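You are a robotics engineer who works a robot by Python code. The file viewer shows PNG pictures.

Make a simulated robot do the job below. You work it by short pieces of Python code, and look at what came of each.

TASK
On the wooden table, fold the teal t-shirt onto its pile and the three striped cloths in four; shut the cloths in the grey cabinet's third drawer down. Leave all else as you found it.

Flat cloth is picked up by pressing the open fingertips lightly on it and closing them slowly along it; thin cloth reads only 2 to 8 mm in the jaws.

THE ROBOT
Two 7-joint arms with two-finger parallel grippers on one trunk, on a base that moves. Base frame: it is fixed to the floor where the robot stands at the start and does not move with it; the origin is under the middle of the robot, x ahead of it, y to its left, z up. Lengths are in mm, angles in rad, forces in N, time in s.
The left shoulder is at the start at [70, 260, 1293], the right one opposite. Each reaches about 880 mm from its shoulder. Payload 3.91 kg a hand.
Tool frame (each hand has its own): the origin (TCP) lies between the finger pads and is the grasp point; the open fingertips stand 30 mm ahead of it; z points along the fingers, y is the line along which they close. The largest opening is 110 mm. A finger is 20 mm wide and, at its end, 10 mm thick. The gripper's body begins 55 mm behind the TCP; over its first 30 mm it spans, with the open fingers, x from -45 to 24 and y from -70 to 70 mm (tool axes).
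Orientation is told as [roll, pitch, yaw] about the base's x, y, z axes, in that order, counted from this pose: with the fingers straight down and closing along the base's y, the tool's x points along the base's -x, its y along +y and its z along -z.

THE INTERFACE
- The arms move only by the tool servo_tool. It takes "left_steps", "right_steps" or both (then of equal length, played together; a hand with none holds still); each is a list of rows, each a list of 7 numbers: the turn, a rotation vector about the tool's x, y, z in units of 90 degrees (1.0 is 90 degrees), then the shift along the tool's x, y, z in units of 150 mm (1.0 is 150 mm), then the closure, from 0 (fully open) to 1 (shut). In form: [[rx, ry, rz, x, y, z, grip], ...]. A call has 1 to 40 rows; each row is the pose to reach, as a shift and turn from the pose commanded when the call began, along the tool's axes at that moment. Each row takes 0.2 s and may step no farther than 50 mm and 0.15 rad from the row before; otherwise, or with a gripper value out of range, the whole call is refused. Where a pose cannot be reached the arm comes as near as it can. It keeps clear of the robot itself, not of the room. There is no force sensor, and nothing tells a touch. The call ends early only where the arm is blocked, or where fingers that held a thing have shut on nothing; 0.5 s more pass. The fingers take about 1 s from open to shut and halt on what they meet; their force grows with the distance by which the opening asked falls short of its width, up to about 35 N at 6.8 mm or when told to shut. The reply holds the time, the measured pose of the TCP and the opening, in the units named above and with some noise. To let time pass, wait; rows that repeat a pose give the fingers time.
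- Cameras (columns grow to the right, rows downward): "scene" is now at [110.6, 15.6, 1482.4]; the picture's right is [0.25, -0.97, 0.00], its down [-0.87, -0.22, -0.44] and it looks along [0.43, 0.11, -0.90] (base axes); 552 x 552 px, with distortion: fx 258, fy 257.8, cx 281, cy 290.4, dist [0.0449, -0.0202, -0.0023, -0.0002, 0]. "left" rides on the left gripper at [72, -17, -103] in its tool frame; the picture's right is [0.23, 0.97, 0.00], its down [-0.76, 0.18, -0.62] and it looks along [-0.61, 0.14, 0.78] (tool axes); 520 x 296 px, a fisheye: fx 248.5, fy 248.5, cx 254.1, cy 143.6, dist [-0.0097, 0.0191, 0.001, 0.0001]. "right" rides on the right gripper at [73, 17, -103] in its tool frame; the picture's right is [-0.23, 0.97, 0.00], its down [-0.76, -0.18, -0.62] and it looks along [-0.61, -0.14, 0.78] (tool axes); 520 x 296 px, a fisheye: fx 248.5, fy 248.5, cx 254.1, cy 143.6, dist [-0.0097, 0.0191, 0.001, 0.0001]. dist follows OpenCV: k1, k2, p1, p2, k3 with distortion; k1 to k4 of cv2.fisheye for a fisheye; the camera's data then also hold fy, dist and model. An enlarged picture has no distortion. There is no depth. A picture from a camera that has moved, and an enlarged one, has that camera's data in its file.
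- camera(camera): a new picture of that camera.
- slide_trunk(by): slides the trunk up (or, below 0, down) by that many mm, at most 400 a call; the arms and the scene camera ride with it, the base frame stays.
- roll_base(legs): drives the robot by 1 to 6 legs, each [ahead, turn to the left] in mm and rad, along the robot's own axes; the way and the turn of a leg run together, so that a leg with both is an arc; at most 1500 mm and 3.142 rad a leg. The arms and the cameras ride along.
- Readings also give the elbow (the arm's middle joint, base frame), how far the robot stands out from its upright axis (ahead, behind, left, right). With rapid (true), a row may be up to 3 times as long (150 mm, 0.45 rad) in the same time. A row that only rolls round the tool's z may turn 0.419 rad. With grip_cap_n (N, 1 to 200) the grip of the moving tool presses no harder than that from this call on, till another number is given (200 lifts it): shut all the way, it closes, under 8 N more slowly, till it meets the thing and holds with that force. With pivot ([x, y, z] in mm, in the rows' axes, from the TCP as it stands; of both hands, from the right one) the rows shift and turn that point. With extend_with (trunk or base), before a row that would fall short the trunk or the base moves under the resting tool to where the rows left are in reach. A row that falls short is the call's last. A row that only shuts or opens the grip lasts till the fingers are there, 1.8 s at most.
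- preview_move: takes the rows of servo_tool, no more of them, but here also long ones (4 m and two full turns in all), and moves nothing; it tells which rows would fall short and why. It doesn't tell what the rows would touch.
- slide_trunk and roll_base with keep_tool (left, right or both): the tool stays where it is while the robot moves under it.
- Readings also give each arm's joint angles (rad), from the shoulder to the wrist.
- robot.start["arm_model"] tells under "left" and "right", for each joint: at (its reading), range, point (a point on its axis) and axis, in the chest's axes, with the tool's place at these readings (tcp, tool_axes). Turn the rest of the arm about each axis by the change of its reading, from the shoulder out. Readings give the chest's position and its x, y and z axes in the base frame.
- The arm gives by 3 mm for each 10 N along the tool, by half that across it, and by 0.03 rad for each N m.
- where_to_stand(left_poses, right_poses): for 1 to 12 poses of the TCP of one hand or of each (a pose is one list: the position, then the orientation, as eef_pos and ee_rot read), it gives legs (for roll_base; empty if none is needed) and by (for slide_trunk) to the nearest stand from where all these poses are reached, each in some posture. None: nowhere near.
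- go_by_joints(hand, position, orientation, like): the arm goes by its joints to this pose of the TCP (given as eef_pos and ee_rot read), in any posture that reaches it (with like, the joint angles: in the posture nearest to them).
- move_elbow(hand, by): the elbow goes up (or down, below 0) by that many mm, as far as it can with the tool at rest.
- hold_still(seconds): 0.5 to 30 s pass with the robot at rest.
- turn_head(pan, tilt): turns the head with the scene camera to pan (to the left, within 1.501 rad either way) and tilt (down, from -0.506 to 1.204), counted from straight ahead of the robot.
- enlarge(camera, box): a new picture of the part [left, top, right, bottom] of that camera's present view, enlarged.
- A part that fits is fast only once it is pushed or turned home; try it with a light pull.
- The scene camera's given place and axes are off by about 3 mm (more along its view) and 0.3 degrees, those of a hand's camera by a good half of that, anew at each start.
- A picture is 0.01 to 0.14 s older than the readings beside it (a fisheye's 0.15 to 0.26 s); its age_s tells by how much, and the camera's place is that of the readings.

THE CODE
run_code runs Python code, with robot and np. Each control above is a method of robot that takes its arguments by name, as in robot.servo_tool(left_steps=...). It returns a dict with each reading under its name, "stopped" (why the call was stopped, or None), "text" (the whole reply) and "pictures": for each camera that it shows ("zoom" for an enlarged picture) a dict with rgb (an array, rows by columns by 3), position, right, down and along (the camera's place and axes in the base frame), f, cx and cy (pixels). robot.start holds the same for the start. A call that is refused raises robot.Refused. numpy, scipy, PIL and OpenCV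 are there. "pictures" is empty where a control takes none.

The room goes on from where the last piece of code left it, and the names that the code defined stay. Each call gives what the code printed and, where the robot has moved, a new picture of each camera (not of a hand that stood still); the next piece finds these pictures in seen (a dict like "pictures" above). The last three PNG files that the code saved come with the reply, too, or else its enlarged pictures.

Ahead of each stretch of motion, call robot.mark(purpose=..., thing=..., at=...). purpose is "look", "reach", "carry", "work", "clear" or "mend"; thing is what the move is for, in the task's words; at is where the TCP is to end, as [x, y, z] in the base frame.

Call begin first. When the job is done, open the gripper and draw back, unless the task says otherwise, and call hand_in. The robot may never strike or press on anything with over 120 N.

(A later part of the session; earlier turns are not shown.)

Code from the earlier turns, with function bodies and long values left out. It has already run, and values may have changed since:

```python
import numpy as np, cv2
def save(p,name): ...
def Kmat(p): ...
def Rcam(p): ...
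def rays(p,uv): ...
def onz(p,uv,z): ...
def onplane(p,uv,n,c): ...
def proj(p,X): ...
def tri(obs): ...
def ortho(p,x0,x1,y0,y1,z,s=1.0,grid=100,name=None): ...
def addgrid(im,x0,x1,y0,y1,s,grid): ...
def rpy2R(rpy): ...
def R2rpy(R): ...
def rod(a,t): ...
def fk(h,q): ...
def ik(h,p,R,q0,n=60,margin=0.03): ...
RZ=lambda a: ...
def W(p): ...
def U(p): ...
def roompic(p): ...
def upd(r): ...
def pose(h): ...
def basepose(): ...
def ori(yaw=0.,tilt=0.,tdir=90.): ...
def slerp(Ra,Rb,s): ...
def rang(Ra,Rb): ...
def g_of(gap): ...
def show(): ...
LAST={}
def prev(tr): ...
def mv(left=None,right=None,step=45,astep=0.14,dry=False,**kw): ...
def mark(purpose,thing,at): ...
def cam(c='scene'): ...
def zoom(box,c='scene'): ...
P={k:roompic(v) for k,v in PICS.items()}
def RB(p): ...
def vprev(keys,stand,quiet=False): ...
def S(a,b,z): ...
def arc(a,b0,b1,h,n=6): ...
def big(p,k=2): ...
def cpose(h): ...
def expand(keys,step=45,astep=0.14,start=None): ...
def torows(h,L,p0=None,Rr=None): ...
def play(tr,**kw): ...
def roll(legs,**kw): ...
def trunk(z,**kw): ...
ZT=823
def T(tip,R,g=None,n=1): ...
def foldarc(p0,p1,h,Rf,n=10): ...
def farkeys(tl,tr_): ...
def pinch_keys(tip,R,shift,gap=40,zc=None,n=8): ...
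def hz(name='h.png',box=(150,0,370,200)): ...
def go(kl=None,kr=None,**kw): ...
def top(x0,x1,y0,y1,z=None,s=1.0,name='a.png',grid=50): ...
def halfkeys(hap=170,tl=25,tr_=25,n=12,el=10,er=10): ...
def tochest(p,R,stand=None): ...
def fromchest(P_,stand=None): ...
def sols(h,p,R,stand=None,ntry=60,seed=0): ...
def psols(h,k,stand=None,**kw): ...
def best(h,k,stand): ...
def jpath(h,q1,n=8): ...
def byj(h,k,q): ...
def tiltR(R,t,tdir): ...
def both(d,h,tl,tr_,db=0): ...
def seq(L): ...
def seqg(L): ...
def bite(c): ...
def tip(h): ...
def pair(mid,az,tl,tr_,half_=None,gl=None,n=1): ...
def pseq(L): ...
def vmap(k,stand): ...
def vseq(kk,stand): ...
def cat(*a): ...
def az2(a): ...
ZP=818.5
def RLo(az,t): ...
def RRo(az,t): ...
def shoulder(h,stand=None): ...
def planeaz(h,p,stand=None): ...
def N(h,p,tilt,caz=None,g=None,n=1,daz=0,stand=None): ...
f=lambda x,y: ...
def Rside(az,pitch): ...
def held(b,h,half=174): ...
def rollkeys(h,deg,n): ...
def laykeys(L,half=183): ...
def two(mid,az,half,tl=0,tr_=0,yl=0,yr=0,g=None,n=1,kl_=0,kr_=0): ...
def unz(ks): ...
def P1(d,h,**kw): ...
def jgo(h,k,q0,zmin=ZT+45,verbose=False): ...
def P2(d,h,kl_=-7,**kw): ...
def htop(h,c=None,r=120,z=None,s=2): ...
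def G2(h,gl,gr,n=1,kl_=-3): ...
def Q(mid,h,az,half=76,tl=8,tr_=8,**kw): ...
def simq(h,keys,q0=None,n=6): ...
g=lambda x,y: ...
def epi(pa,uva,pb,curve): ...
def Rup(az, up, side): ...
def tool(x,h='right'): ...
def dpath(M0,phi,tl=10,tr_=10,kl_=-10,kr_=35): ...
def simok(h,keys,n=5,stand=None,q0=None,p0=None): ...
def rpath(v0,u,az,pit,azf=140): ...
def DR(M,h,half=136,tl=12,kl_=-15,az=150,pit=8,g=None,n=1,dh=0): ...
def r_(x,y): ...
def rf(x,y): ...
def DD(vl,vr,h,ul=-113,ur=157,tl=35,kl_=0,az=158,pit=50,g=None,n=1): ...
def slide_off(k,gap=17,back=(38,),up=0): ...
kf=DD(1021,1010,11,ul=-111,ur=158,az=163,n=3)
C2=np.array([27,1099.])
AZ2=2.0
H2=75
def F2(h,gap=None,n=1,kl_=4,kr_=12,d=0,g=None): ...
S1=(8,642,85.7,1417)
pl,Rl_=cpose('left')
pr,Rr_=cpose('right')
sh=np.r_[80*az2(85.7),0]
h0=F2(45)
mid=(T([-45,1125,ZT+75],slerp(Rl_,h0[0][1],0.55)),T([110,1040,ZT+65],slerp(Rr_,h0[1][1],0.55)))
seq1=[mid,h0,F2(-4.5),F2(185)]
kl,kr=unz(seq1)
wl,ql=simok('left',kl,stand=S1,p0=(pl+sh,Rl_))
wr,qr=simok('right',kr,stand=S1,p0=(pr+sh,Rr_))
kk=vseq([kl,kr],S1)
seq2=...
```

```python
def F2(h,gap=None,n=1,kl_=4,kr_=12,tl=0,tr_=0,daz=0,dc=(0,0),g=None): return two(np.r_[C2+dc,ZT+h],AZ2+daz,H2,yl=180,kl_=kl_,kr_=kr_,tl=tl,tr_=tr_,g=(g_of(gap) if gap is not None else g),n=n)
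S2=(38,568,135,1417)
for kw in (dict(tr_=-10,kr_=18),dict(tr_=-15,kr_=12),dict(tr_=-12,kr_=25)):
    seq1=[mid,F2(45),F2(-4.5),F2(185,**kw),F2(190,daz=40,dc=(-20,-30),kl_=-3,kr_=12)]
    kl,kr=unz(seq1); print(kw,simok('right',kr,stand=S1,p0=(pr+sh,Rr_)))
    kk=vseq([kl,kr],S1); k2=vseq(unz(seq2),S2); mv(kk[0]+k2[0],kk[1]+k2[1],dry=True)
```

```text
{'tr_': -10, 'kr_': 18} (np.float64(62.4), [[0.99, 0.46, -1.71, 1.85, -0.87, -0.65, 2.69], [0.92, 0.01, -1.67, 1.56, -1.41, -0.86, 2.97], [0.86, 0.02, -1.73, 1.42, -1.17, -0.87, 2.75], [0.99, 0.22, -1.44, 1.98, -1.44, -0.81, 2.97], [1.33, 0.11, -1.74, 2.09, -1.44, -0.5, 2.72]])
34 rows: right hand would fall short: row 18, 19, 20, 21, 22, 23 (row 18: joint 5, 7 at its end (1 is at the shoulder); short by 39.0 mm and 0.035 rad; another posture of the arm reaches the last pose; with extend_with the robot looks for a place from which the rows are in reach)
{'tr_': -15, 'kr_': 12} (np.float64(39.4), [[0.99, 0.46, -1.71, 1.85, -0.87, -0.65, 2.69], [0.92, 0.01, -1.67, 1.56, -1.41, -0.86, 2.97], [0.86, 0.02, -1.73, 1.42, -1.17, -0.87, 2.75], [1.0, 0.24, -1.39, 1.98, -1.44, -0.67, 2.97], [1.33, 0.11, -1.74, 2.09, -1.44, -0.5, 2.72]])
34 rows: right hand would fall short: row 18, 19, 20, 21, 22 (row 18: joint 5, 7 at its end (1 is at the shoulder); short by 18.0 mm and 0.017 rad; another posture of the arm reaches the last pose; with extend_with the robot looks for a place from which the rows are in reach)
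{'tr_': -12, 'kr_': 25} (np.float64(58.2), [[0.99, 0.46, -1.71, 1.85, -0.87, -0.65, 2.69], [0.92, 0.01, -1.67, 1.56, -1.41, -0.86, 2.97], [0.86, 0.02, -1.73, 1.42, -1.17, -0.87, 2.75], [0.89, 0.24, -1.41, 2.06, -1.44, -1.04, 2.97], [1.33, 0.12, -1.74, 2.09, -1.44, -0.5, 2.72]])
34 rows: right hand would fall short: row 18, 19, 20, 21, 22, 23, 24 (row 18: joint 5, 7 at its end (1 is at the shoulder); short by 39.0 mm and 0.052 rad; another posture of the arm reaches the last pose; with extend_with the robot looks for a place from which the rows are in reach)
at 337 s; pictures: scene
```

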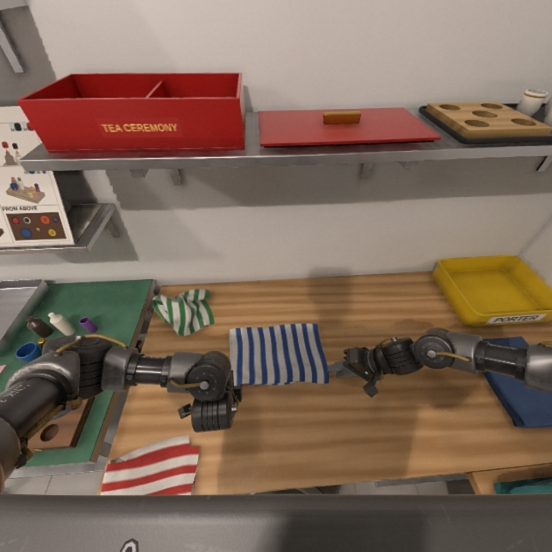

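```python
for kw in (dict(tr_=0,kr_=0,kl_=-8),dict(tr_=-8,kr_=0,kl_=-8),dict(tr_=0,kr_=5,kl_=-5,daz=10)):
    seq1=[mid,F2(45,kl_=2,kr_=8),F2(-4.5,kl_=2,kr_=8),F2(120,**dict(kw,daz=0)),F2(185,**kw),F2(190,daz=40,dc=(-20,-30),kl_=-6,kr_=6)]
    kl,kr=unz(seq1); print(kw,simok('right',kr,stand=S1,p0=(pr+sh,Rr_)))
    kk=vseq([kl,kr],S1); k2=vseq(unz(seq2),S2); mv(kk[0]+k2[0],kk[1]+k2[1],dry=True)
```

```text
{'tr_': 0, 'kr_': 0, 'kl_': -8} (np.float64(60.5), [[0.99, 0.46, -1.71, 1.85, -0.87, -0.65, 2.69], [0.99, -0.0, -1.73, 1.53, -1.36, -0.72, 2.97], [0.92, -0.01, -1.79, 1.39, -1.17, -0.73, 2.78], [1.14, 0.0, -1.67, 1.56, -1.44, -0.4, 2.97], [1.29, 0.02, -1.67, 1.63, -1.44, -0.22, 2.97], [1.39, 0.07, -1.78, 2.02, -1.41, -0.36, 2.7]])
34 rows: right hand would fall short: row 18, 19, 20, 21, 22 (row 18: joint 5, 7 at its end (1 is at the shoulder); short by 43.0 mm and 0.052 rad; another posture of the arm reaches the last pose; with extend_with the robot looks for a place from which the rows are in reach)
{'tr_': -8, 'kr_': 0, 'kl_': -8} (np.float64(41.0), [[0.99, 0.46, -1.71, 1.85, -0.87, -0.65, 2.69], [0.99, -0.0, -1.73, 1.53, -1.36, -0.72, 2.97], [0.92, -0.01, -1.79, 1.39, -1.17, -0.73, 2.78], [1.07, 0.11, -1.55, 1.7, -1.44, -0.48, 2.97], [1.19, 0.13, -1.53, 1.76, -1.44, -0.32, 2.97], [1.37, 0.07, -1.75, 2.01, -1.44, -0.36, 2.7]])
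34 rows: right hand would fall short: row 19, 20, 21 (row 19: joint 5, 7 at its end (1 is at the shoulder); short by 28.0 mm and 0.0 rad; another posture of the arm reaches the last pose; with extend_with the robot looks for a place from which the rows are in reach)
{'tr_': 0, 'kr_': 5, 'kl_': -5, 'daz': 10} (np.float64(40.4), [[0.99, 0.46, -1.71, 1.85, -0.87, -0.65, 2.69], [0.99, -0.0, -1.73, 1.53, -1.36, -0.72, 2.97], [0.92, -0.01, -1.79, 1.39, -1.17, -0.73, 2.78], [1.1, 0.03, -1.65, 1.61, -1.44, -0.52, 2.97], [1.31, 0.05, -1.7, 1.81, -1.44, -0.33, 2.97], [1.38, 0.07, -1.77, 2.02, -1.41, -0.36, 2.7]])
32 rows: right hand would fall short: row 17, 18, 19, 20, 21 (row 17: joint 5, 7 at its end (1 is at the shoulder); short by 11.0 mm and 0.0 rad; another posture of the arm reaches the last pose; with extend_with the robot looks for a place from which the rows are in reach)
at 337 s; pictures: scene
```

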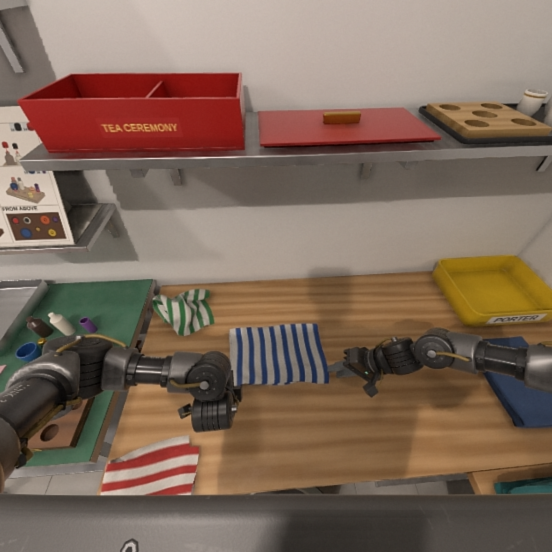

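```python
def after_turn(h,deg):
    c,hd=basepose(); p_,R_=cpose(h); Rz=RZ(np.radians(deg)); c0_=np.array([c[0],c[1],0]); return c0_+Rz@(p_-c0_),Rz@R_
S2=(2,562,131,1417)
seq2=[Q([-285,880],185,90,half=75,tl=0,tr_=0,kl_=-3,kr_=12),Q([-290,850],150,90,half=75,tl=0,tr_=0,kl_=-3,kr_=12),Q([-295,712],22,90,half=75,kl_=-3,kr_=12)]
for hd_ in (66,58):
    S1=(2,562,hd_,1417); al=after_turn('left',hd_-85.7); ar=after_turn('right',hd_-85.7)
    h0=F2(45,kl_=-2,kr_=8)
    mid=(T([50,1110,ZT+75],slerp(al[1],h0[0][1],0.55)),T([200,935,ZT+65],slerp(ar[1],h0[1][1],0.55)))
    seq1=[mid,h0,F2(-4.5,kl_=-2,kr_=8),F2(185,kl_=-3,kr_=10),F2(190,daz=15,dc=(20,-60),kl_=-3,kr_=12)]
    kl,kr=unz(seq1); print(hd_,simok('left',kl,stand=S1,p0=al)); print(simok('right',kr,stand=S1,p0=ar))
    kk=vseq([kl,kr],S1); k2=vseq(unz(seq2),S2); mv(kk[0]+k2[0],kk[1]+k2[1],dry=True)
```

```text
66 (np.float64(0.3), [[1.38, 0.41, -2.19, 1.67, -0.7, -0.45, 0.57], [1.39, 0.24, -2.37, 1.12, -0.73, 0.2, -0.09], [1.27, 0.17, -2.4, 0.92, -0.68, 0.25, -0.13], [1.69, 0.34, -2.29, 1.44, -0.9, 0.24, 0.0], [1.68, 0.4, -2.2, 1.7, -0.96, 0.08, 0.42]])
(np.float64(1.1), [[1.04, 0.34, -1.73, 1.71, -0.88, -0.5, 2.53], [0.75, -0.37, -1.15, 0.79, -1.11, -1.06, 1.76], [0.61, -0.37, -1.05, 0.72, -0.68, -1.13, 1.26], [0.51, -0.37, -1.06, 1.42, 0.56, -1.89, 0.11], [0.39, -0.2, -1.02, 1.78, 0.41, -1.98, -0.04]])
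31 rows: right hand would fall short: row 11, 12, 13, 14, 15 (row 11: the arm would meet the robot's body; short by 15.0 mm and 0.035 rad; another posture of the arm reaches the last pose; with extend_with the robot looks for a place from which the rows are in reach)
58 (np.float64(0.3), [[1.41, 0.58, -2.28, 1.79, -0.6, -0.49, 0.55], [1.43, 0.43, -2.41, 1.32, -0.66, 0.11, -0.0], [1.31, 0.38, -2.42, 1.15, -0.6, 0.14, -0.04], [1.74, 0.54, -2.38, 1.62, -0.85, 0.17, 0.08], [1.74, 0.57, -2.31, 1.86, -0.89, 0.01, 0.5]])
(np.float64(49.2), [[1.05, 0.19, -1.74, 1.59, -0.9, -0.48, 2.51], [0.49, -0.37, -0.99, 1.01, -0.65, -1.34, 1.1], [0.54, -0.37, -1.1, 0.82, -0.67, -1.15, 1.2], [0.42, -0.37, -1.09, 1.5, 0.31, -1.82, 0.25], [0.45, -0.3, -1.17, 1.64, 0.66, -1.95, -0.25]])
31 rows: right hand would fall short: row 9, 10, 11, 12, 13, 14, 15, 16, 17 (row 9: the arm would meet the robot's body; short by 13.0 mm and 0.035 rad; another posture of the arm reaches the last pose; with extend_with the robot looks for a place from which the rows are in reach)
at 337 s; pictures: scene
```

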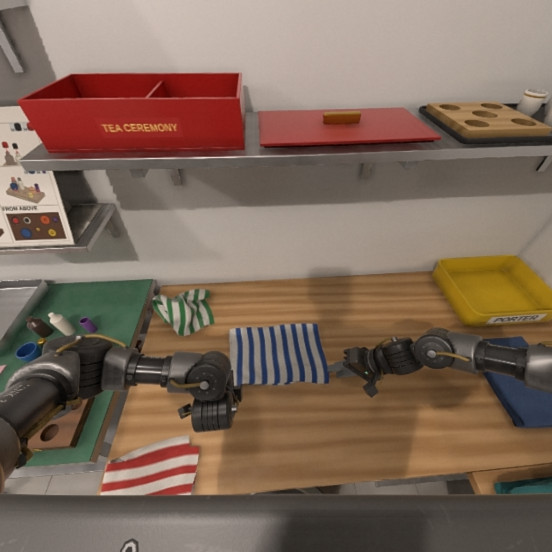

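```python
S1=(8,642,85.7,1417); S2=(38,568,135,1417)
def yawed(k,d):
    Rz=RZ(np.radians(d)); tp=k[0]+30*k[1][:,2]; return T(tp,Rz@k[1],k[2],k[3])
def flip(k): return (k[0],k[1]@RZ(np.pi),k[2],k[3])
h0=F2(45,kl_=2,kr_=8)
base=[h0,F2(-4.5,kl_=2,kr_=8),F2(110,kl_=-3,kr_=8),F2(185,kl_=-5,kr_=8,daz=8),F2(190,daz=40,dc=(-20,-30),kl_=-6,kr_=8)]
mid=(T([-45,1125,ZT+75],slerp(Rl_,h0[0][1],0.55)),T([110,1040,ZT+65],slerp(Rr_,h0[1][1],0.55)))
kl,kr=unz([mid]+base); kr=[kr[0],yawed(kr[1],5),yawed(kr[2],0),yawed(kr[3],14),yawed(kr[4],14),kr[5]]
print(simok('right',kr,stand=S1,p0=(pr+sh,Rr_)))
kk=vseq([kl,kr],S1); k2=vseq(unz(seq2),S2); mv(kk[0]+k2[0],kk[1]+k2[1],dry=True)
```

```text
(np.float64(6.8), [[1.0, 0.45, -1.71, 1.83, -0.9, -0.59, 2.71], [1.04, -0.01, -1.83, 1.55, -1.28, -0.66, 2.92], [0.96, -0.02, -1.87, 1.4, -1.13, -0.68, 2.83], [1.16, -0.0, -1.77, 1.74, -1.42, -0.58, 2.96], [1.35, 0.03, -1.76, 1.93, -1.44, -0.4, 2.97], [1.37, 0.08, -1.77, 2.04, -1.41, -0.4, 2.71]])
32 rows: every row is in reach
at 337 s; pictures: scene
```

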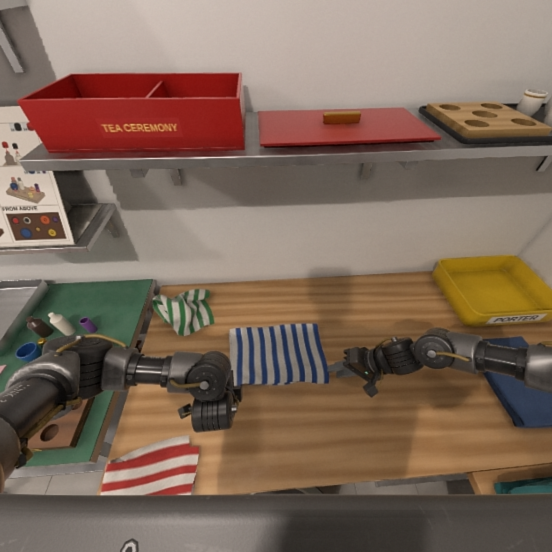

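```python
mark('reach','blue striped cloth',[27,1174,880])
roll([[80,0]]); 
top(-200,260,930,1300,s=1.5);
pl,Rl_=cpose('left'); pr,Rr_=cpose('right')
h0=F2(45,gap=78,kl_=2,kr_=8)
mid=(T([-45,1125,ZT+70],slerp(Rl_,h0[0][1],0.55),g_of(60)),T([110,1050,ZT+62],slerp(Rr_,h0[1][1],0.55),g_of(60)))
go([mid[0],h0[0]],[mid[1],yawed(h0[1],3)]); show()
a=htop('left',r=110,s=2.4); b=htop('right',r=110,s=2.4); save(np.hstack([a,b]),'h.png'); print(tip('left'),tip('right'))
```

```text
off left [ 0.2  1.3 -1.6] 0.008
["left joints allow a turn about the tool's z of: [2.967, -5.061]", "right joints allow a turn about the tool's z of: [0.175, -6.283]"]
t=341.7 base [   7.4  641.3 1417.7] hd 85.7
 left [  24.6 1174.2  896.4] z-axis [-0.0, 0.03, -1.0] close [1.0, 0.03, -0.0] gap 78.0 elbow [-146.5 1075.7 1295. ] q [1.28, -0.13, -2.15, 0.98, -0.96, 0.01, -0.26]
 right [  29.9 1021.5  896.7] z-axis [-0.01, 0.14, -0.99] close [-1.0, -0.09, 0.0] gap 78.0 elbow [ 263.1 1013.6 1218. ] q [1.03, -0.01, -1.82, 1.54, -1.28, -0.67, 2.94]
[  24.4 1174.   868. ] [  29.6 1024.   868. ]
at 342 s; pictures: scene, right, left, a.png, h.png
```

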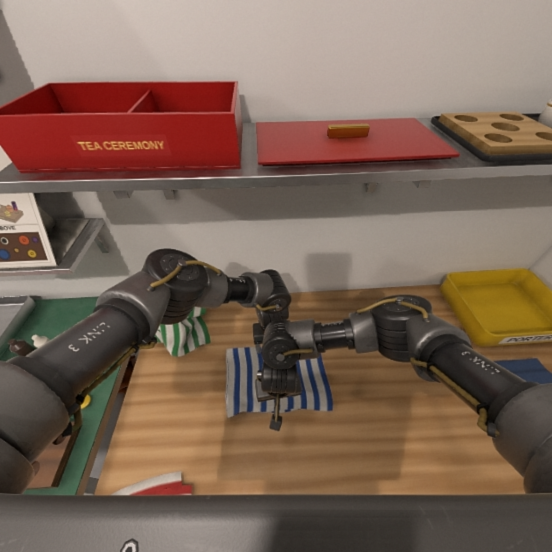

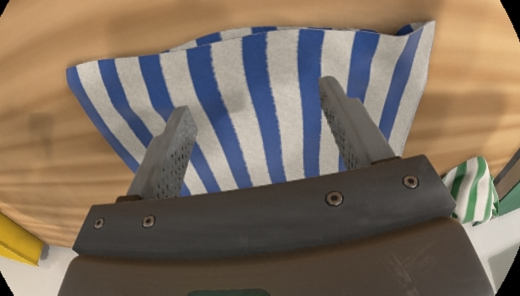

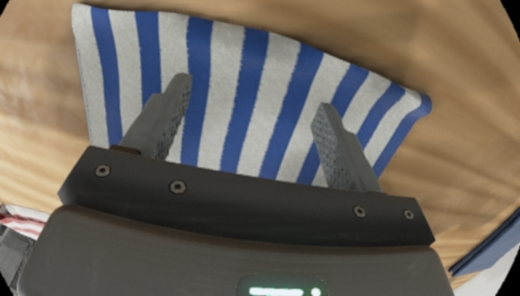

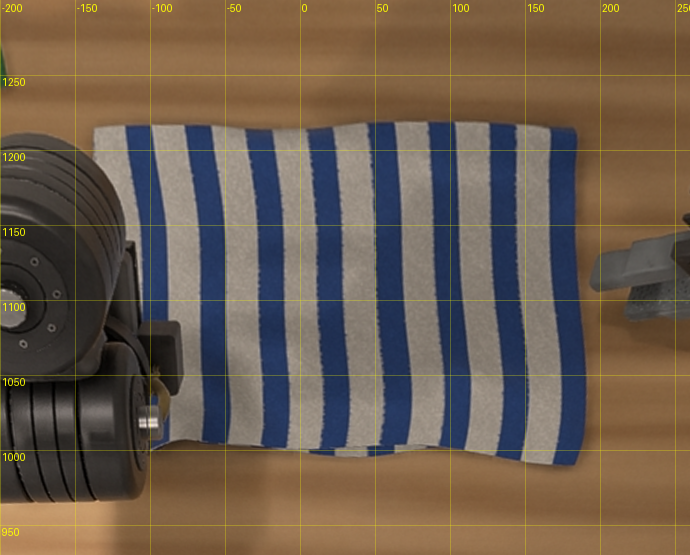

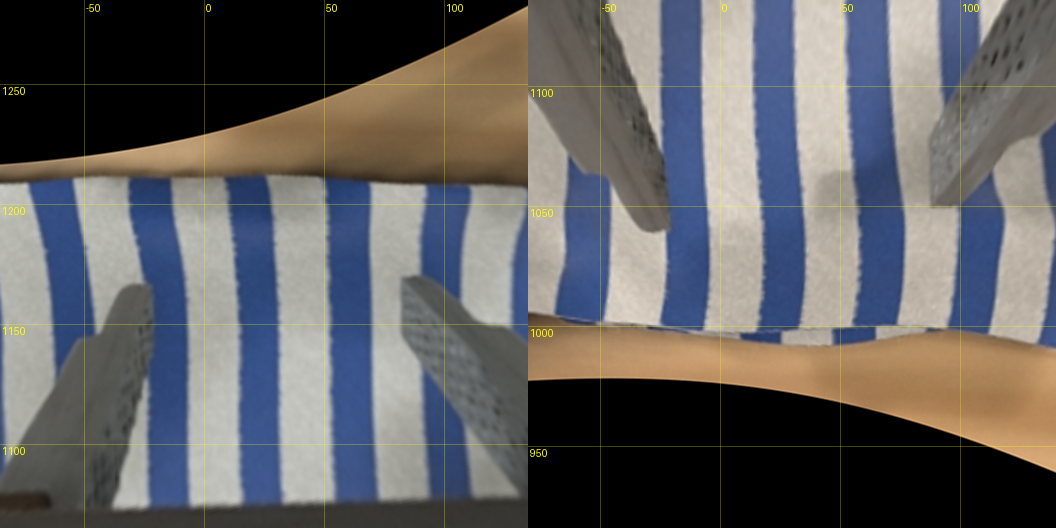

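```python
C2=np.array([28.5,1101.]); H2=77; AZ2=2
ks=[F2(10,gap=78,kl_=2,kr_=6),F2(-4.5,gap=78,n=2,kl_=2,kr_=6),F2(-4.5,g=1.0,n=11,kl_=2,kr_=6),F2(-4.5,g=1.0,n=1,kl_=2,kr_=6)]
kl,kr=unz(ks); kr=[yawed(k,2) for k in kr]
mark('work','blue striped cloth',kl[-1][0]); go(kl,kr); show(); hz('h.png',(170,0,350,180))
```

```text
off left [1.7 0.6 3.4] 0.007
off right [-0.6  1.2  4.7] 0.005
["left joints allow a turn about the tool's z of: [2.793, -5.236]", "right joints allow a turn about the tool's z of: [2.967, -6.109]"]
t=351.9 base [   7.8  638.5 1417.7] hd 85.7
 left [  27.5 1177.5  851.9] z-axis [-0.0, 0.03, -1.0] close [1.0, 0.03, 0.0] gap 3.5 elbow [-121.2 1048.4 1252. ] q [1.15, -0.2, -2.15, 0.69, -0.93, 0.05, -0.42]
 right [  30.8 1022.1  853. ] z-axis [-0.01, 0.11, -0.99] close [-1.0, -0.07, 0.0] gap 7.7 elbow [ 258.7 1001.2 1198. ] q [0.97, -0.02, -1.85, 1.38, -1.14, -0.63, 2.78]
at 352 s; pictures: scene, right, left, h.png
```

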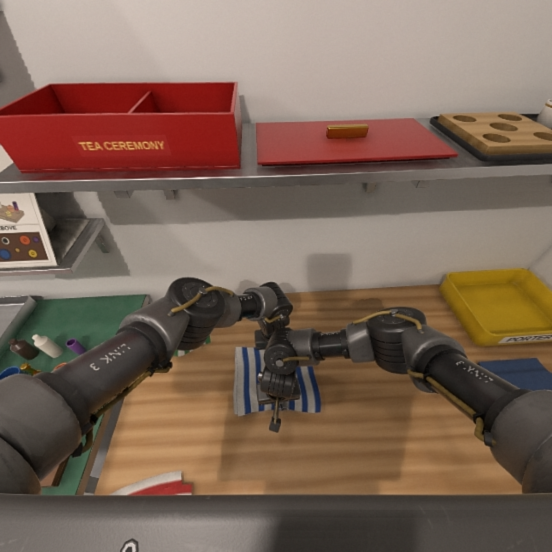

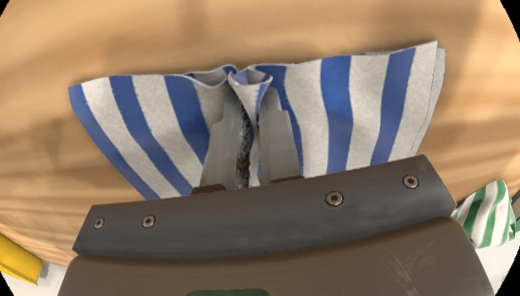

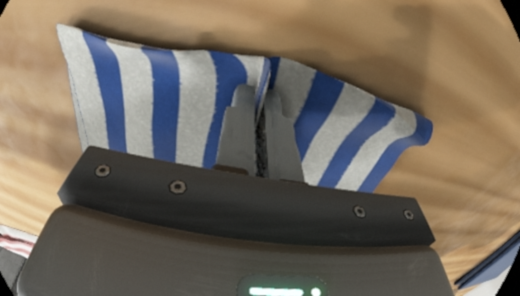

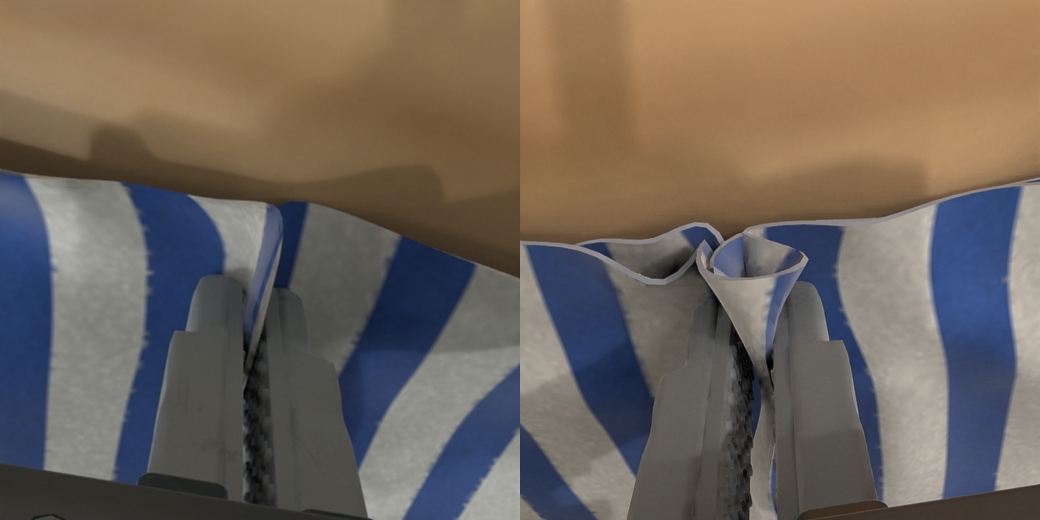

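```python
ks=[F2(20,kl_=2,kr_=6,n=2),F2(55,kl_=0,kr_=7,n=2)]
kl,kr=unz(ks); kr=[yawed(kr[0],3),yawed(kr[1],8)]
mark('work','blue striped cloth',kl[-1][0]); go(kl,kr); show(); hz('h.png',(150,0,370,220))
```

```text
off left [ 0.4  1.1 -1.9] 0.005
off right [-0.7  2.1 -0.6] 0.001
["left joints allow a turn about the tool's z of: [2.967, -4.887]", "right joints allow a turn about the tool's z of: [0.175, -6.283]"]
t=353.9 base [   7.6  641.3 1417.6] hd 85.7
 left [  26.2 1179.1  906.1] z-axis [-0.0, -0.0, -1.0] close [1.0, 0.03, -0.0] gap 3.5 elbow [-145.7 1074.5 1292. ] q [1.26, -0.13, -2.06, 0.92, -1.04, 0.02, -0.34]
 right [  31.2 1022.6  907.2] z-axis [-0.02, 0.12, -0.99] close [-0.98, -0.17, 0.0] gap 3.5 elbow [ 265.4 1020.3 1228. ] q [1.06, -0.0, -1.81, 1.57, -1.29, -0.62, 2.87]
at 354 s; pictures: scene, right, left, h.png
```

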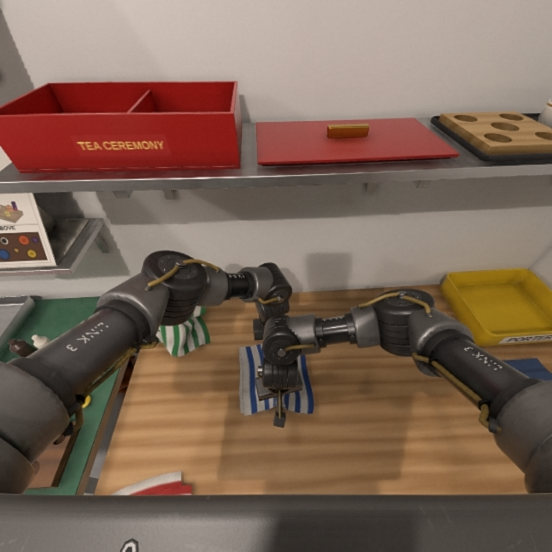

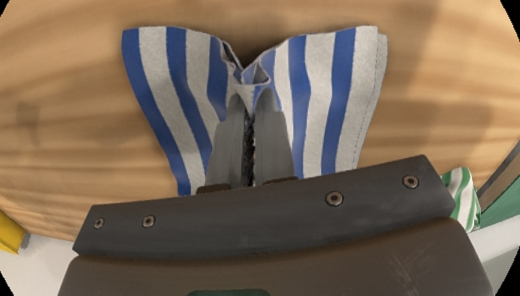

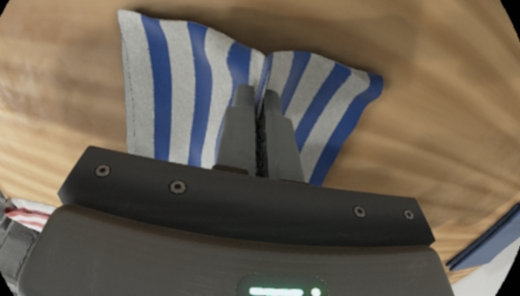

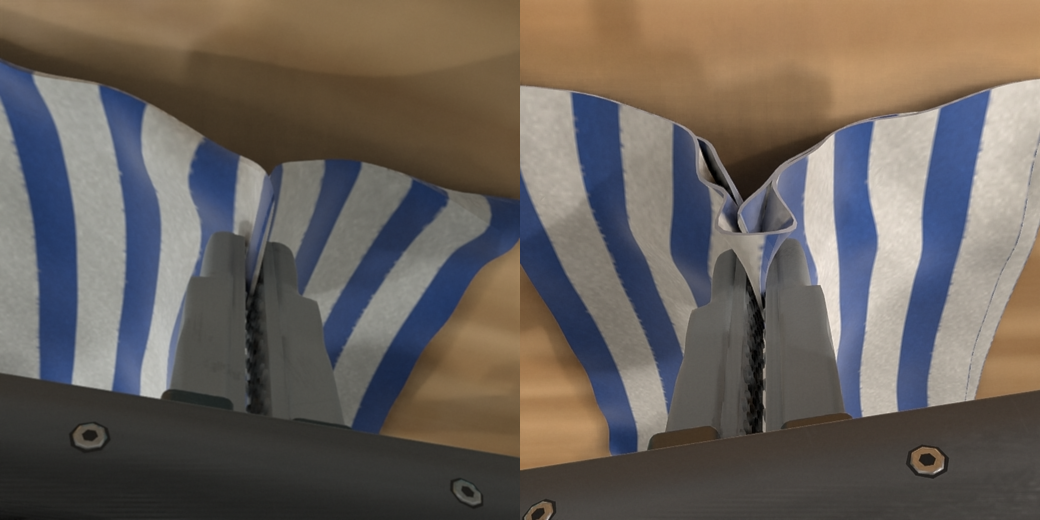

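```python
ks=[F2(110,kl_=-3,kr_=8,n=2),F2(160,kl_=-5,kr_=8,daz=8,n=2),F2(168,daz=39,dc=(15,0),kl_=-5,kr_=9)]
kl,kr=unz(ks); kr=[yawed(kr[0],14),yawed(kr[1],14),kr[2]]
mark('work','blue striped cloth',kl[-1][0]); go(kl,kr,astep=0.11); show(); hz('h.png',(150,0,370,220))
```

```text
off left [ 0.7  1.4 -1.9] 0.003
off right [-0.5  2.3  0.1] 0.004
["left joints allow a turn about the tool's z of: [3.84, -2.618]", "right joints allow a turn about the tool's z of: [0.524, -5.585]"]
t=356.2 base [   7.7  641.3 1418.2] hd 85.7
 left [  -8.  1162.5 1019. ] z-axis [0.05, -0.07, -1.0] close [0.75, 0.66, -0.0] gap 3.5 elbow [-232.7 1104.4 1356. ] q [1.43, 0.12, -1.83, 1.37, -1.24, -0.01, 0.48]
 right [  96.6 1041.6 1020.7] z-axis [-0.1, 0.12, -0.99] close [-0.76, -0.65, 0.0] gap 3.5 elbow [ 340.2 1060.  1360. ] q [1.45, 0.18, -1.94, 1.99, -1.16, -0.4, 2.54]
at 357 s; pictures: scene, right, left, h.png
```

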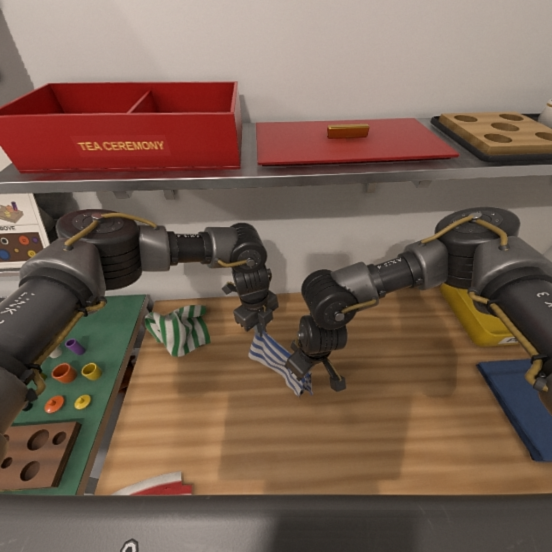

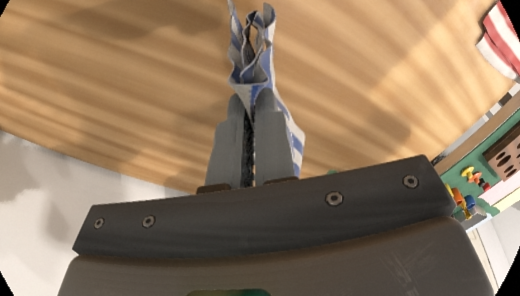

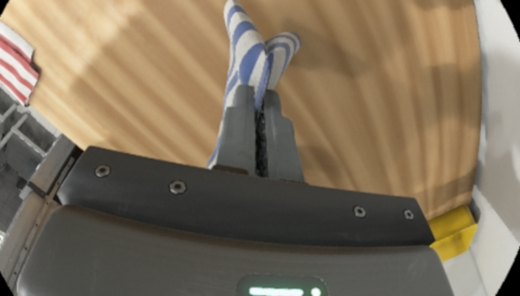

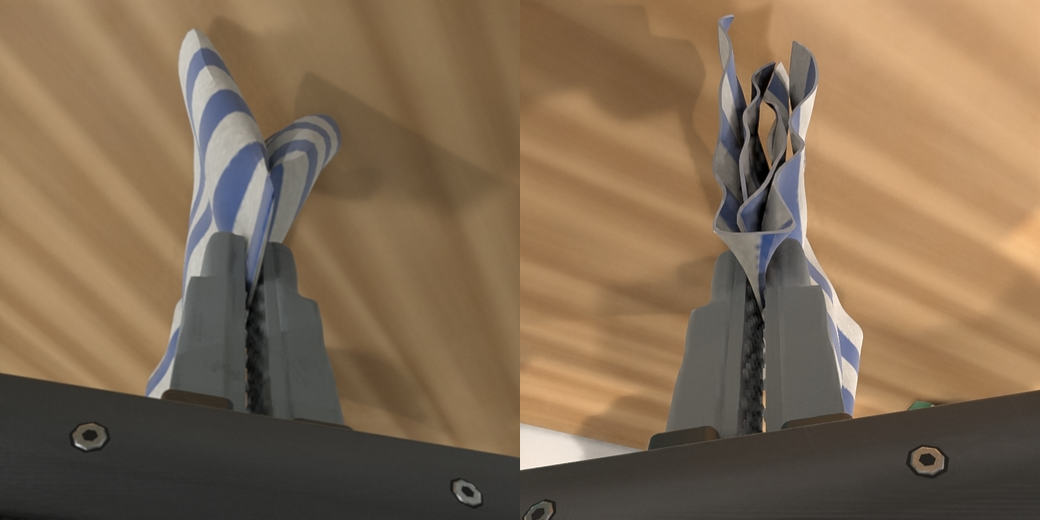

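```python
mark('carry','blue striped cloth',[-365,900,1020])
roll([[-80,float(np.radians(49))]]); show(); print(tip('left'),tip('right'))
pl_=cam('left'); pr_=cam('right'); ph=cam()
a=ortho(pl_,-480,-130,650,1000,ZT+8,s=1.5,grid=50); b=ortho(pr_,-480,-130,650,1000,ZT+8,s=1.5,grid=50); c=top(-480,-130,650,1000,z=ZT+8,s=1.5,name=None)
save(np.hstack([a,b,c]),'a.png')
```

```text
t=359.5 base [  34.6  569.8 1418.1] hd 135.1
 left [-371.   896.6 1018.7] z-axis [0.09, -0.0, -1.0] close [-0.01, 1.0, -0.0] gap 3.5 elbow [-474.1  688.3 1356. ] q [1.43, 0.12, -1.83, 1.37, -1.24, -0.01, 0.48]
 right [-211.4  897.4 1019.9] z-axis [-0.16, -0.0, -0.99] close [0.01, -1.0, 0.0] gap 3.8 elbow [ -66.6 1094.  1360. ] q [1.44, 0.18, -1.94, 1.99, -1.16, -0.4, 2.53]
[-368.4  896.5  988.8] [-216.1  897.3  990.3]
at 360 s; pictures: scene, right, left, a.png
```

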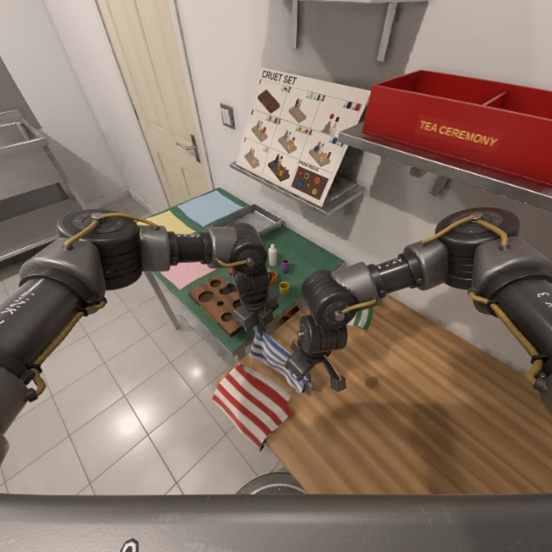

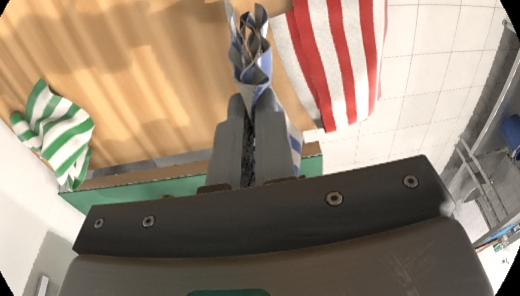

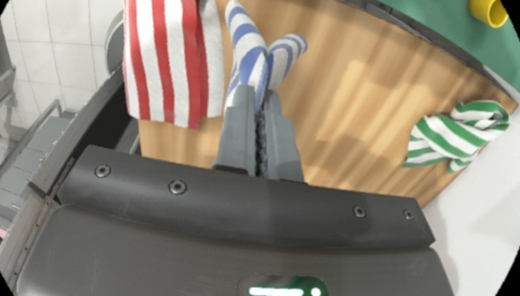

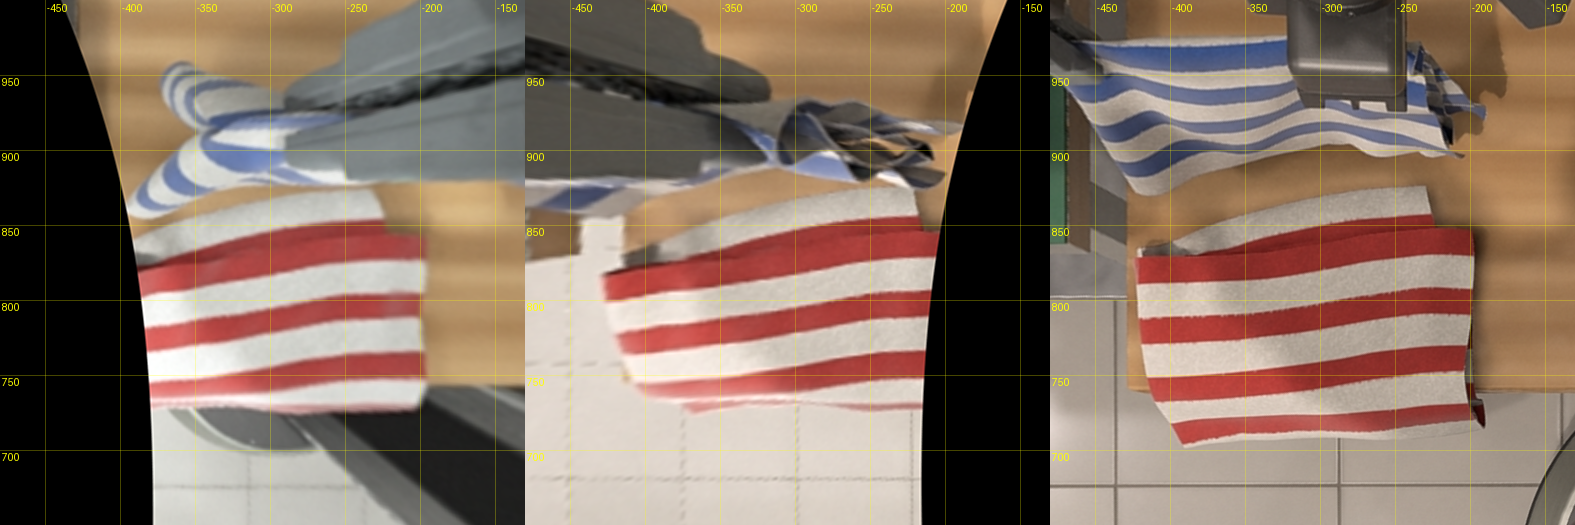

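```python
def Q2(u,v,h,tl=0,kl_=-5,kr_=9,half=77,g=None,n=1,az=90): return Q([u,v],h,az,half=half,tl=tl,tr_=tl,kl_=kl_,kr_=kr_,g=g,n=n)
ks=[Q2(-298,935,150),Q2(-300,940,124),Q2(-302,872,112,tl=4),Q2(-303,800,62,tl=10),Q2(-303,756,28,tl=14)]
kl,kr=unz(ks); mv(kl,kr,dry=True)
mark('carry','blue striped cloth',kl[-1][0]); go(kl,kr,step=22); show()
def three(z=ZT+14,box=(-480,-130,650,1000)):
    pl_=cam('left'); pr_=cam('right'); LAST['left']=pl_; LAST['right']=pr_
    a=ortho(pl_,*box,z,s=1.5,grid=50); b=ortho(pr_,*box,z,s=1.5,grid=50); c=top(*box,z=z,s=1.5,name=None); save(np.hstack([a,b,c]),'a.png')
three()
```

```text
9 rows: every row is in reach
["left joints allow a turn about the tool's z of: [3.316, -3.142]", "right joints allow a turn about the tool's z of: [0.349, -0.349]"]
t=367.2 base [  33.9  568.5 1418.1] hd 135.0
 left [-382.9  747.9  880. ] z-axis [0.09, 0.25, -0.97] close [0.0, 0.97, 0.25] gap 3.5 elbow [-532.3  517.2 1256. ] q [1.1, 0.56, -1.95, 1.74, -0.7, -0.47, 0.18]
 right [-222.1  748.1  880.2] z-axis [-0.16, 0.24, -0.96] close [-0.0, -0.97, -0.24] gap 3.5 elbow [-146.2  901.5 1231. ] q [1.05, -0.35, -2.15, 1.5, -1.33, -0.7, 2.76]
at 367 s; pictures: scene, right, left, a.png
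```

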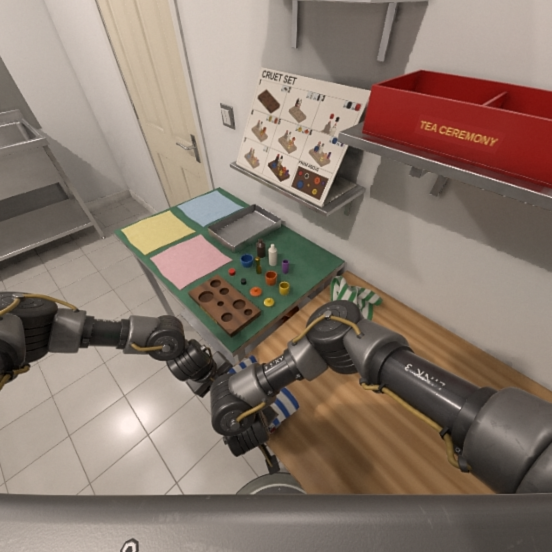

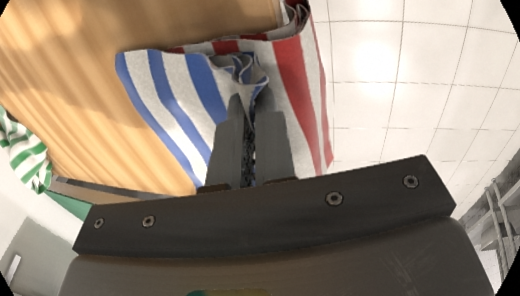

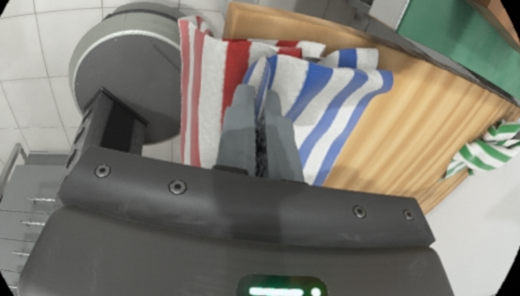

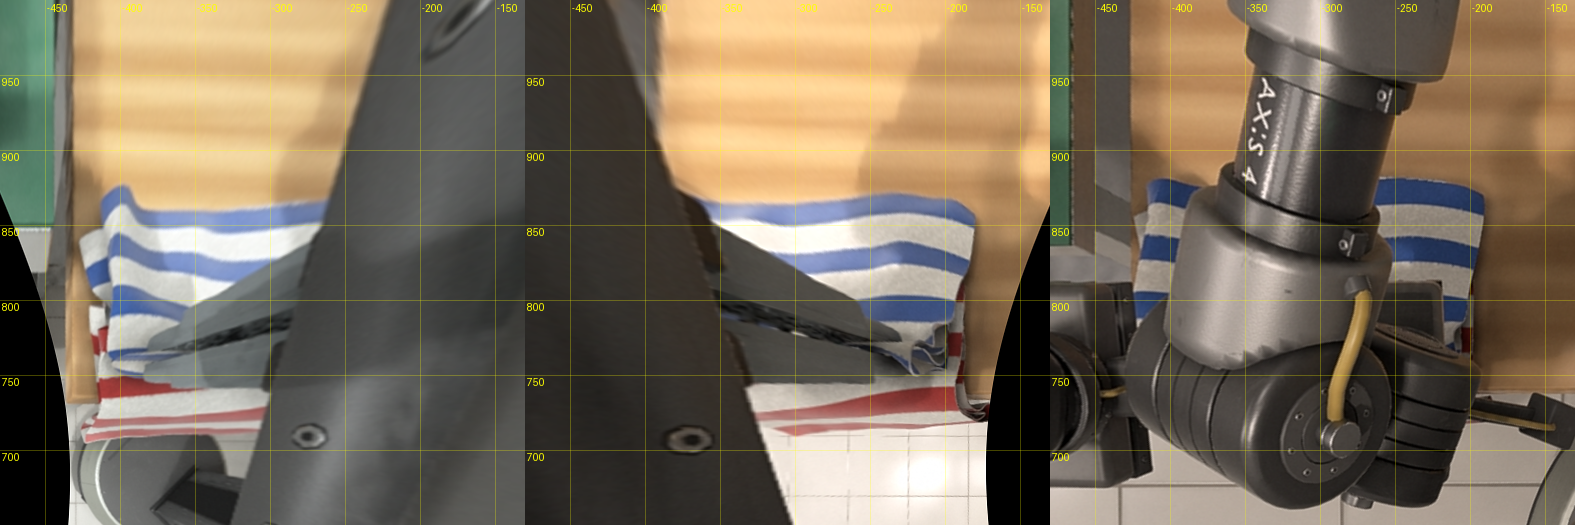

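```python
ks=[Q2(-303,744,19,tl=14,n=2),Q2(-303,729,22,tl=14,g=g_of(33),n=4),Q2(-303,715,36,tl=13,g=g_of(33),n=2),Q2(-303,682,32,tl=8,g=g_of(33),n=3),Q2(-300,680,65,tl=4,g=g_of(33),n=1)]
kl,kr=unz(ks); mv(kl,kr,dry=True)
mark('clear','blue striped cloth',kl[-1][0]); go(kl,kr); show(); three(); hz('h.png',(60,0,400,296))
```

```text
12 rows: right hand would fall short: row 5, 6, 7, 8, 9, 10, 11 (row 5: the arm would meet the robot's body; short by 4.0 mm and 0.0 rad; another posture of the arm reaches the last pose; with extend_with the robot looks for a place from which the rows are in reach)
Traceback (most recent call last):
  File "code186", line 4, in <module>
    mark('clear','blue striped cloth',kl[-1][0]); go(kl,kr); show(); three(); hz('h.png',(60,0,400,296))
                                                  ~~^^^^^^^
  File "code31", line 15, in go
    raise RuntimeError('NOT MOVED (%d rows): '%n+t[:900])
RuntimeError: NOT MOVED (12 rows): right hand would fall short: row 5, 6, 7, 8, 9, 10, 11 (row 5: the arm would meet the robot's body; short by 4.0 mm and 0.0 rad; another posture of the arm reaches the last pose; with extend_with the robot looks for a place from which the rows are in reach)
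at 367 s; pictures: scene
```

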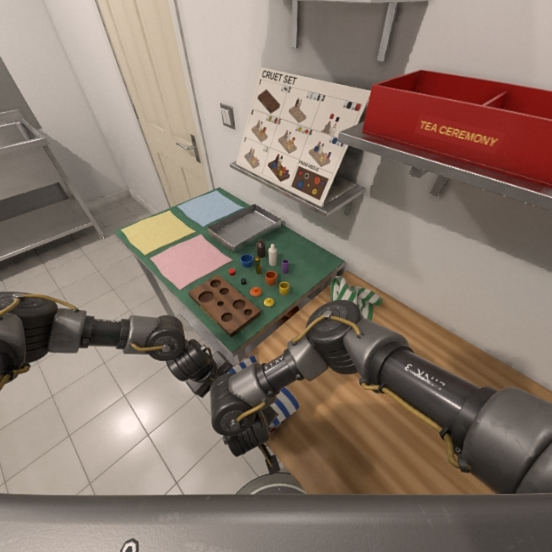

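```python
def Q3(u,v,h,tl,tr_,kr_=12,g=None,n=1,half=77): return Q([u,v],h,90,half=half,tl=tl,tr_=tr_,kl_=-5,kr_=kr_,g=g,n=n)
ks=[Q3(-303,744,19,14,10,n=2),Q3(-303,729,22,14,6,g=g_of(33),n=4),Q3(-303,715,36,13,3,g=g_of(33),n=2),Q3(-303,684,32,8,-3,g=g_of(33),n=3),Q3(-300,684,65,4,-3,g=g_of(33),n=1)]
kl,kr=unz(ks); mv(kl,kr,dry=True)
mark('clear','blue striped cloth',kl[-1][0]); go(kl,kr); show(); three(); hz('h.png',(60,0,400,296))
```

```text
12 rows: every row is in reach
["left joints allow a turn about the tool's z of: [3.491, -2.618]", "right joints allow a turn about the tool's z of: [0.349, -5.76]"]
t=371.0 base [  33.9  568.3 1418.1] hd 135.0
 left [-379.5  680.9  918.7] z-axis [0.08, 0.07, -0.99] close [0.0, 1.0, 0.07] gap 32.5 elbow [-548.1  509.  1290. ] q [1.21, 0.61, -2.0, 1.94, -0.95, -0.45, 0.42]
 right [-217.8  685.   917.2] z-axis [-0.21, -0.05, -0.98] close [-0.0, -1.0, 0.05] gap 33.6 elbow [-119.8  933.1 1208. ] q [0.98, -0.22, -1.92, 1.69, -1.27, -0.76, 2.67]
at 371 s; pictures: scene, right, left, a.png, h.png
```

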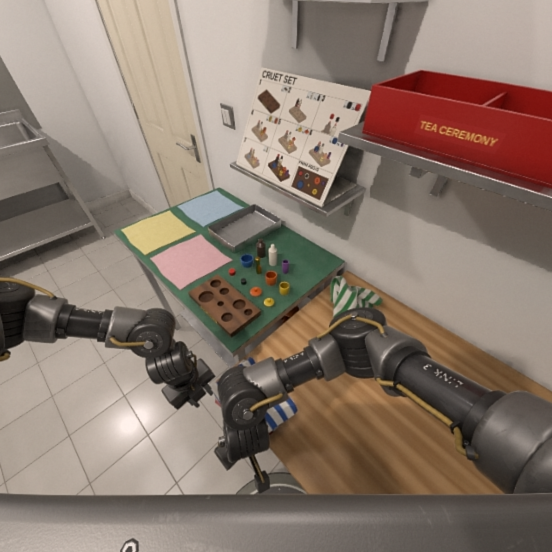

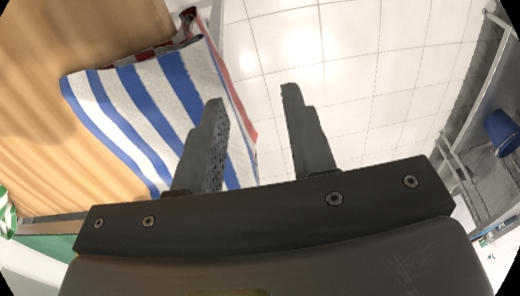

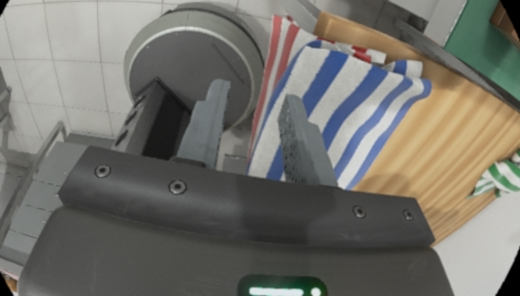

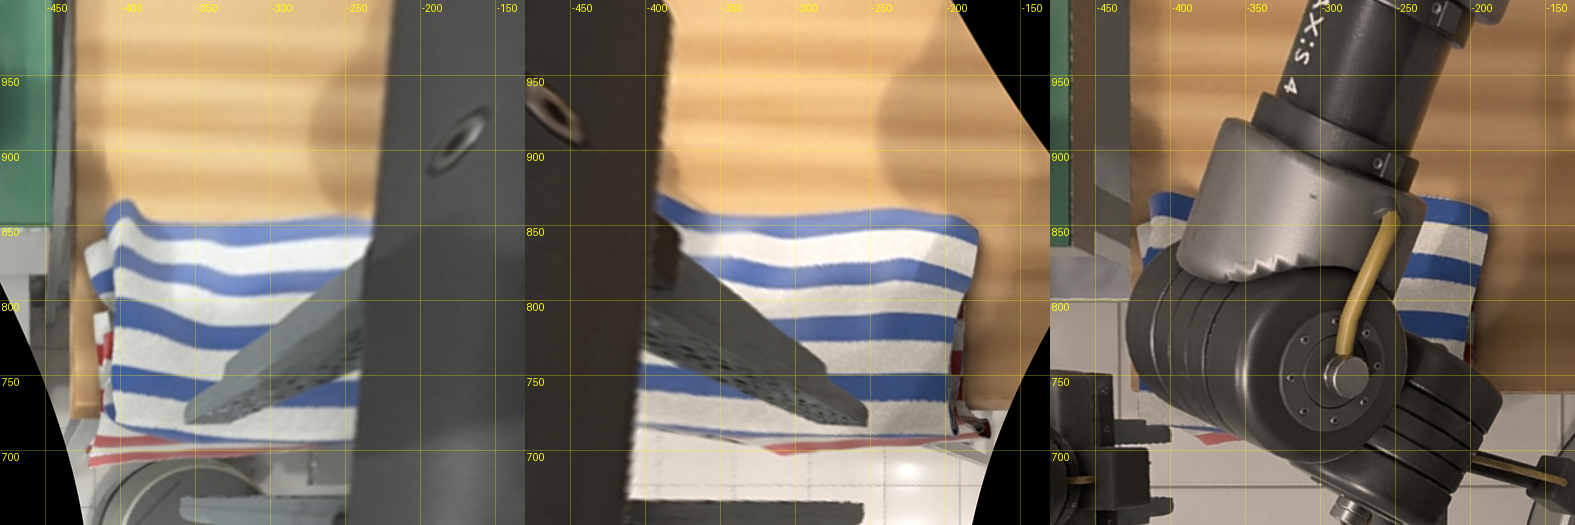

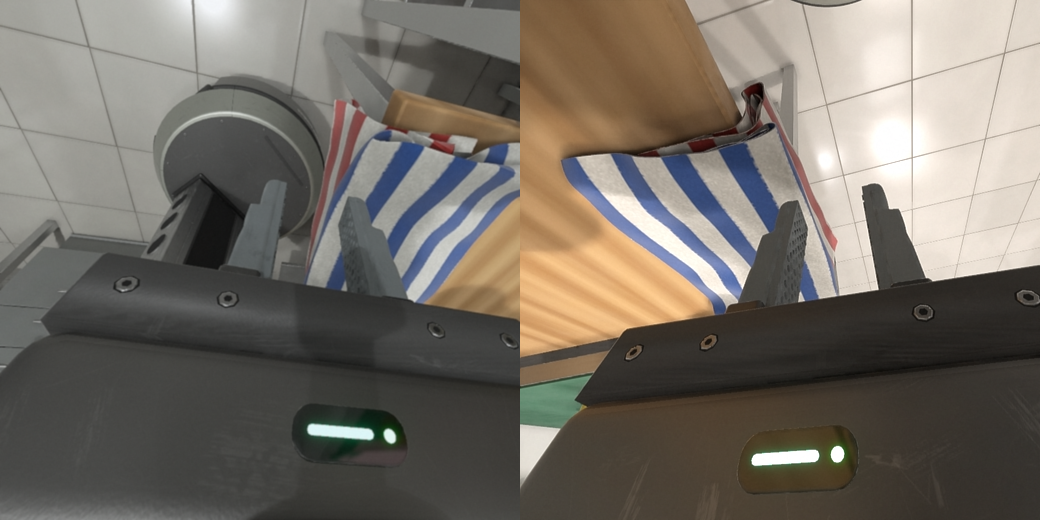

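```python
ortho(P['zg'],-460,-140,1170,1460,ZT+3,s=2,grid=50,name='a.png')
for lean,fw in ((15,0),(25,0),(30,0),(20,5)):
    Rp=tiltR(tiltR(ori(90),lean,180),fw,90)
    ks=[T([-190,900,960],cpose('right')[1]),T([-205,1262,ZT+60],Rp),T([-210,1268,ZP],Rp)]
    print(lean,fw,simok('right',ks)); mv(None,ks,dry=True)
```

```text
15 0 (np.float64(0.3), [[1.23, 0.34, -1.79, 2.02, -1.21, -0.55, 2.38], [1.21, 0.45, -1.84, 0.74, -0.8, 0.18, 1.18], [1.06, 0.18, -2.39, 0.2, -0.39, 0.67, 1.53]])
17 rows: every row is in reach
25 0 (np.float64(0.4), [[1.23, 0.34, -1.79, 2.02, -1.21, -0.55, 2.38], [1.15, 0.58, -1.76, 0.91, -0.62, 0.15, 1.16], [1.03, 0.35, -1.85, 0.41, -0.52, 0.4, 1.1]])
17 rows: every row is in reach
30 0 (np.float64(0.3), [[1.23, 0.34, -1.79, 2.02, -1.21, -0.55, 2.38], [1.11, 0.63, -1.73, 0.96, -0.53, 0.16, 1.15], [1.0, 0.42, -1.79, 0.51, -0.43, 0.38, 1.08]])
17 rows: every row is in reach
20 5 (np.float64(0.3), [[1.23, 0.34, -1.79, 2.02, -1.21, -0.55, 2.38], [1.18, 0.56, -1.79, 0.96, -0.67, 0.01, 1.19], [1.06, 0.37, -1.84, 0.55, -0.57, 0.2, 1.11]])
17 rows: every row is in reach
at 371 s; pictures: scene, a.png
```

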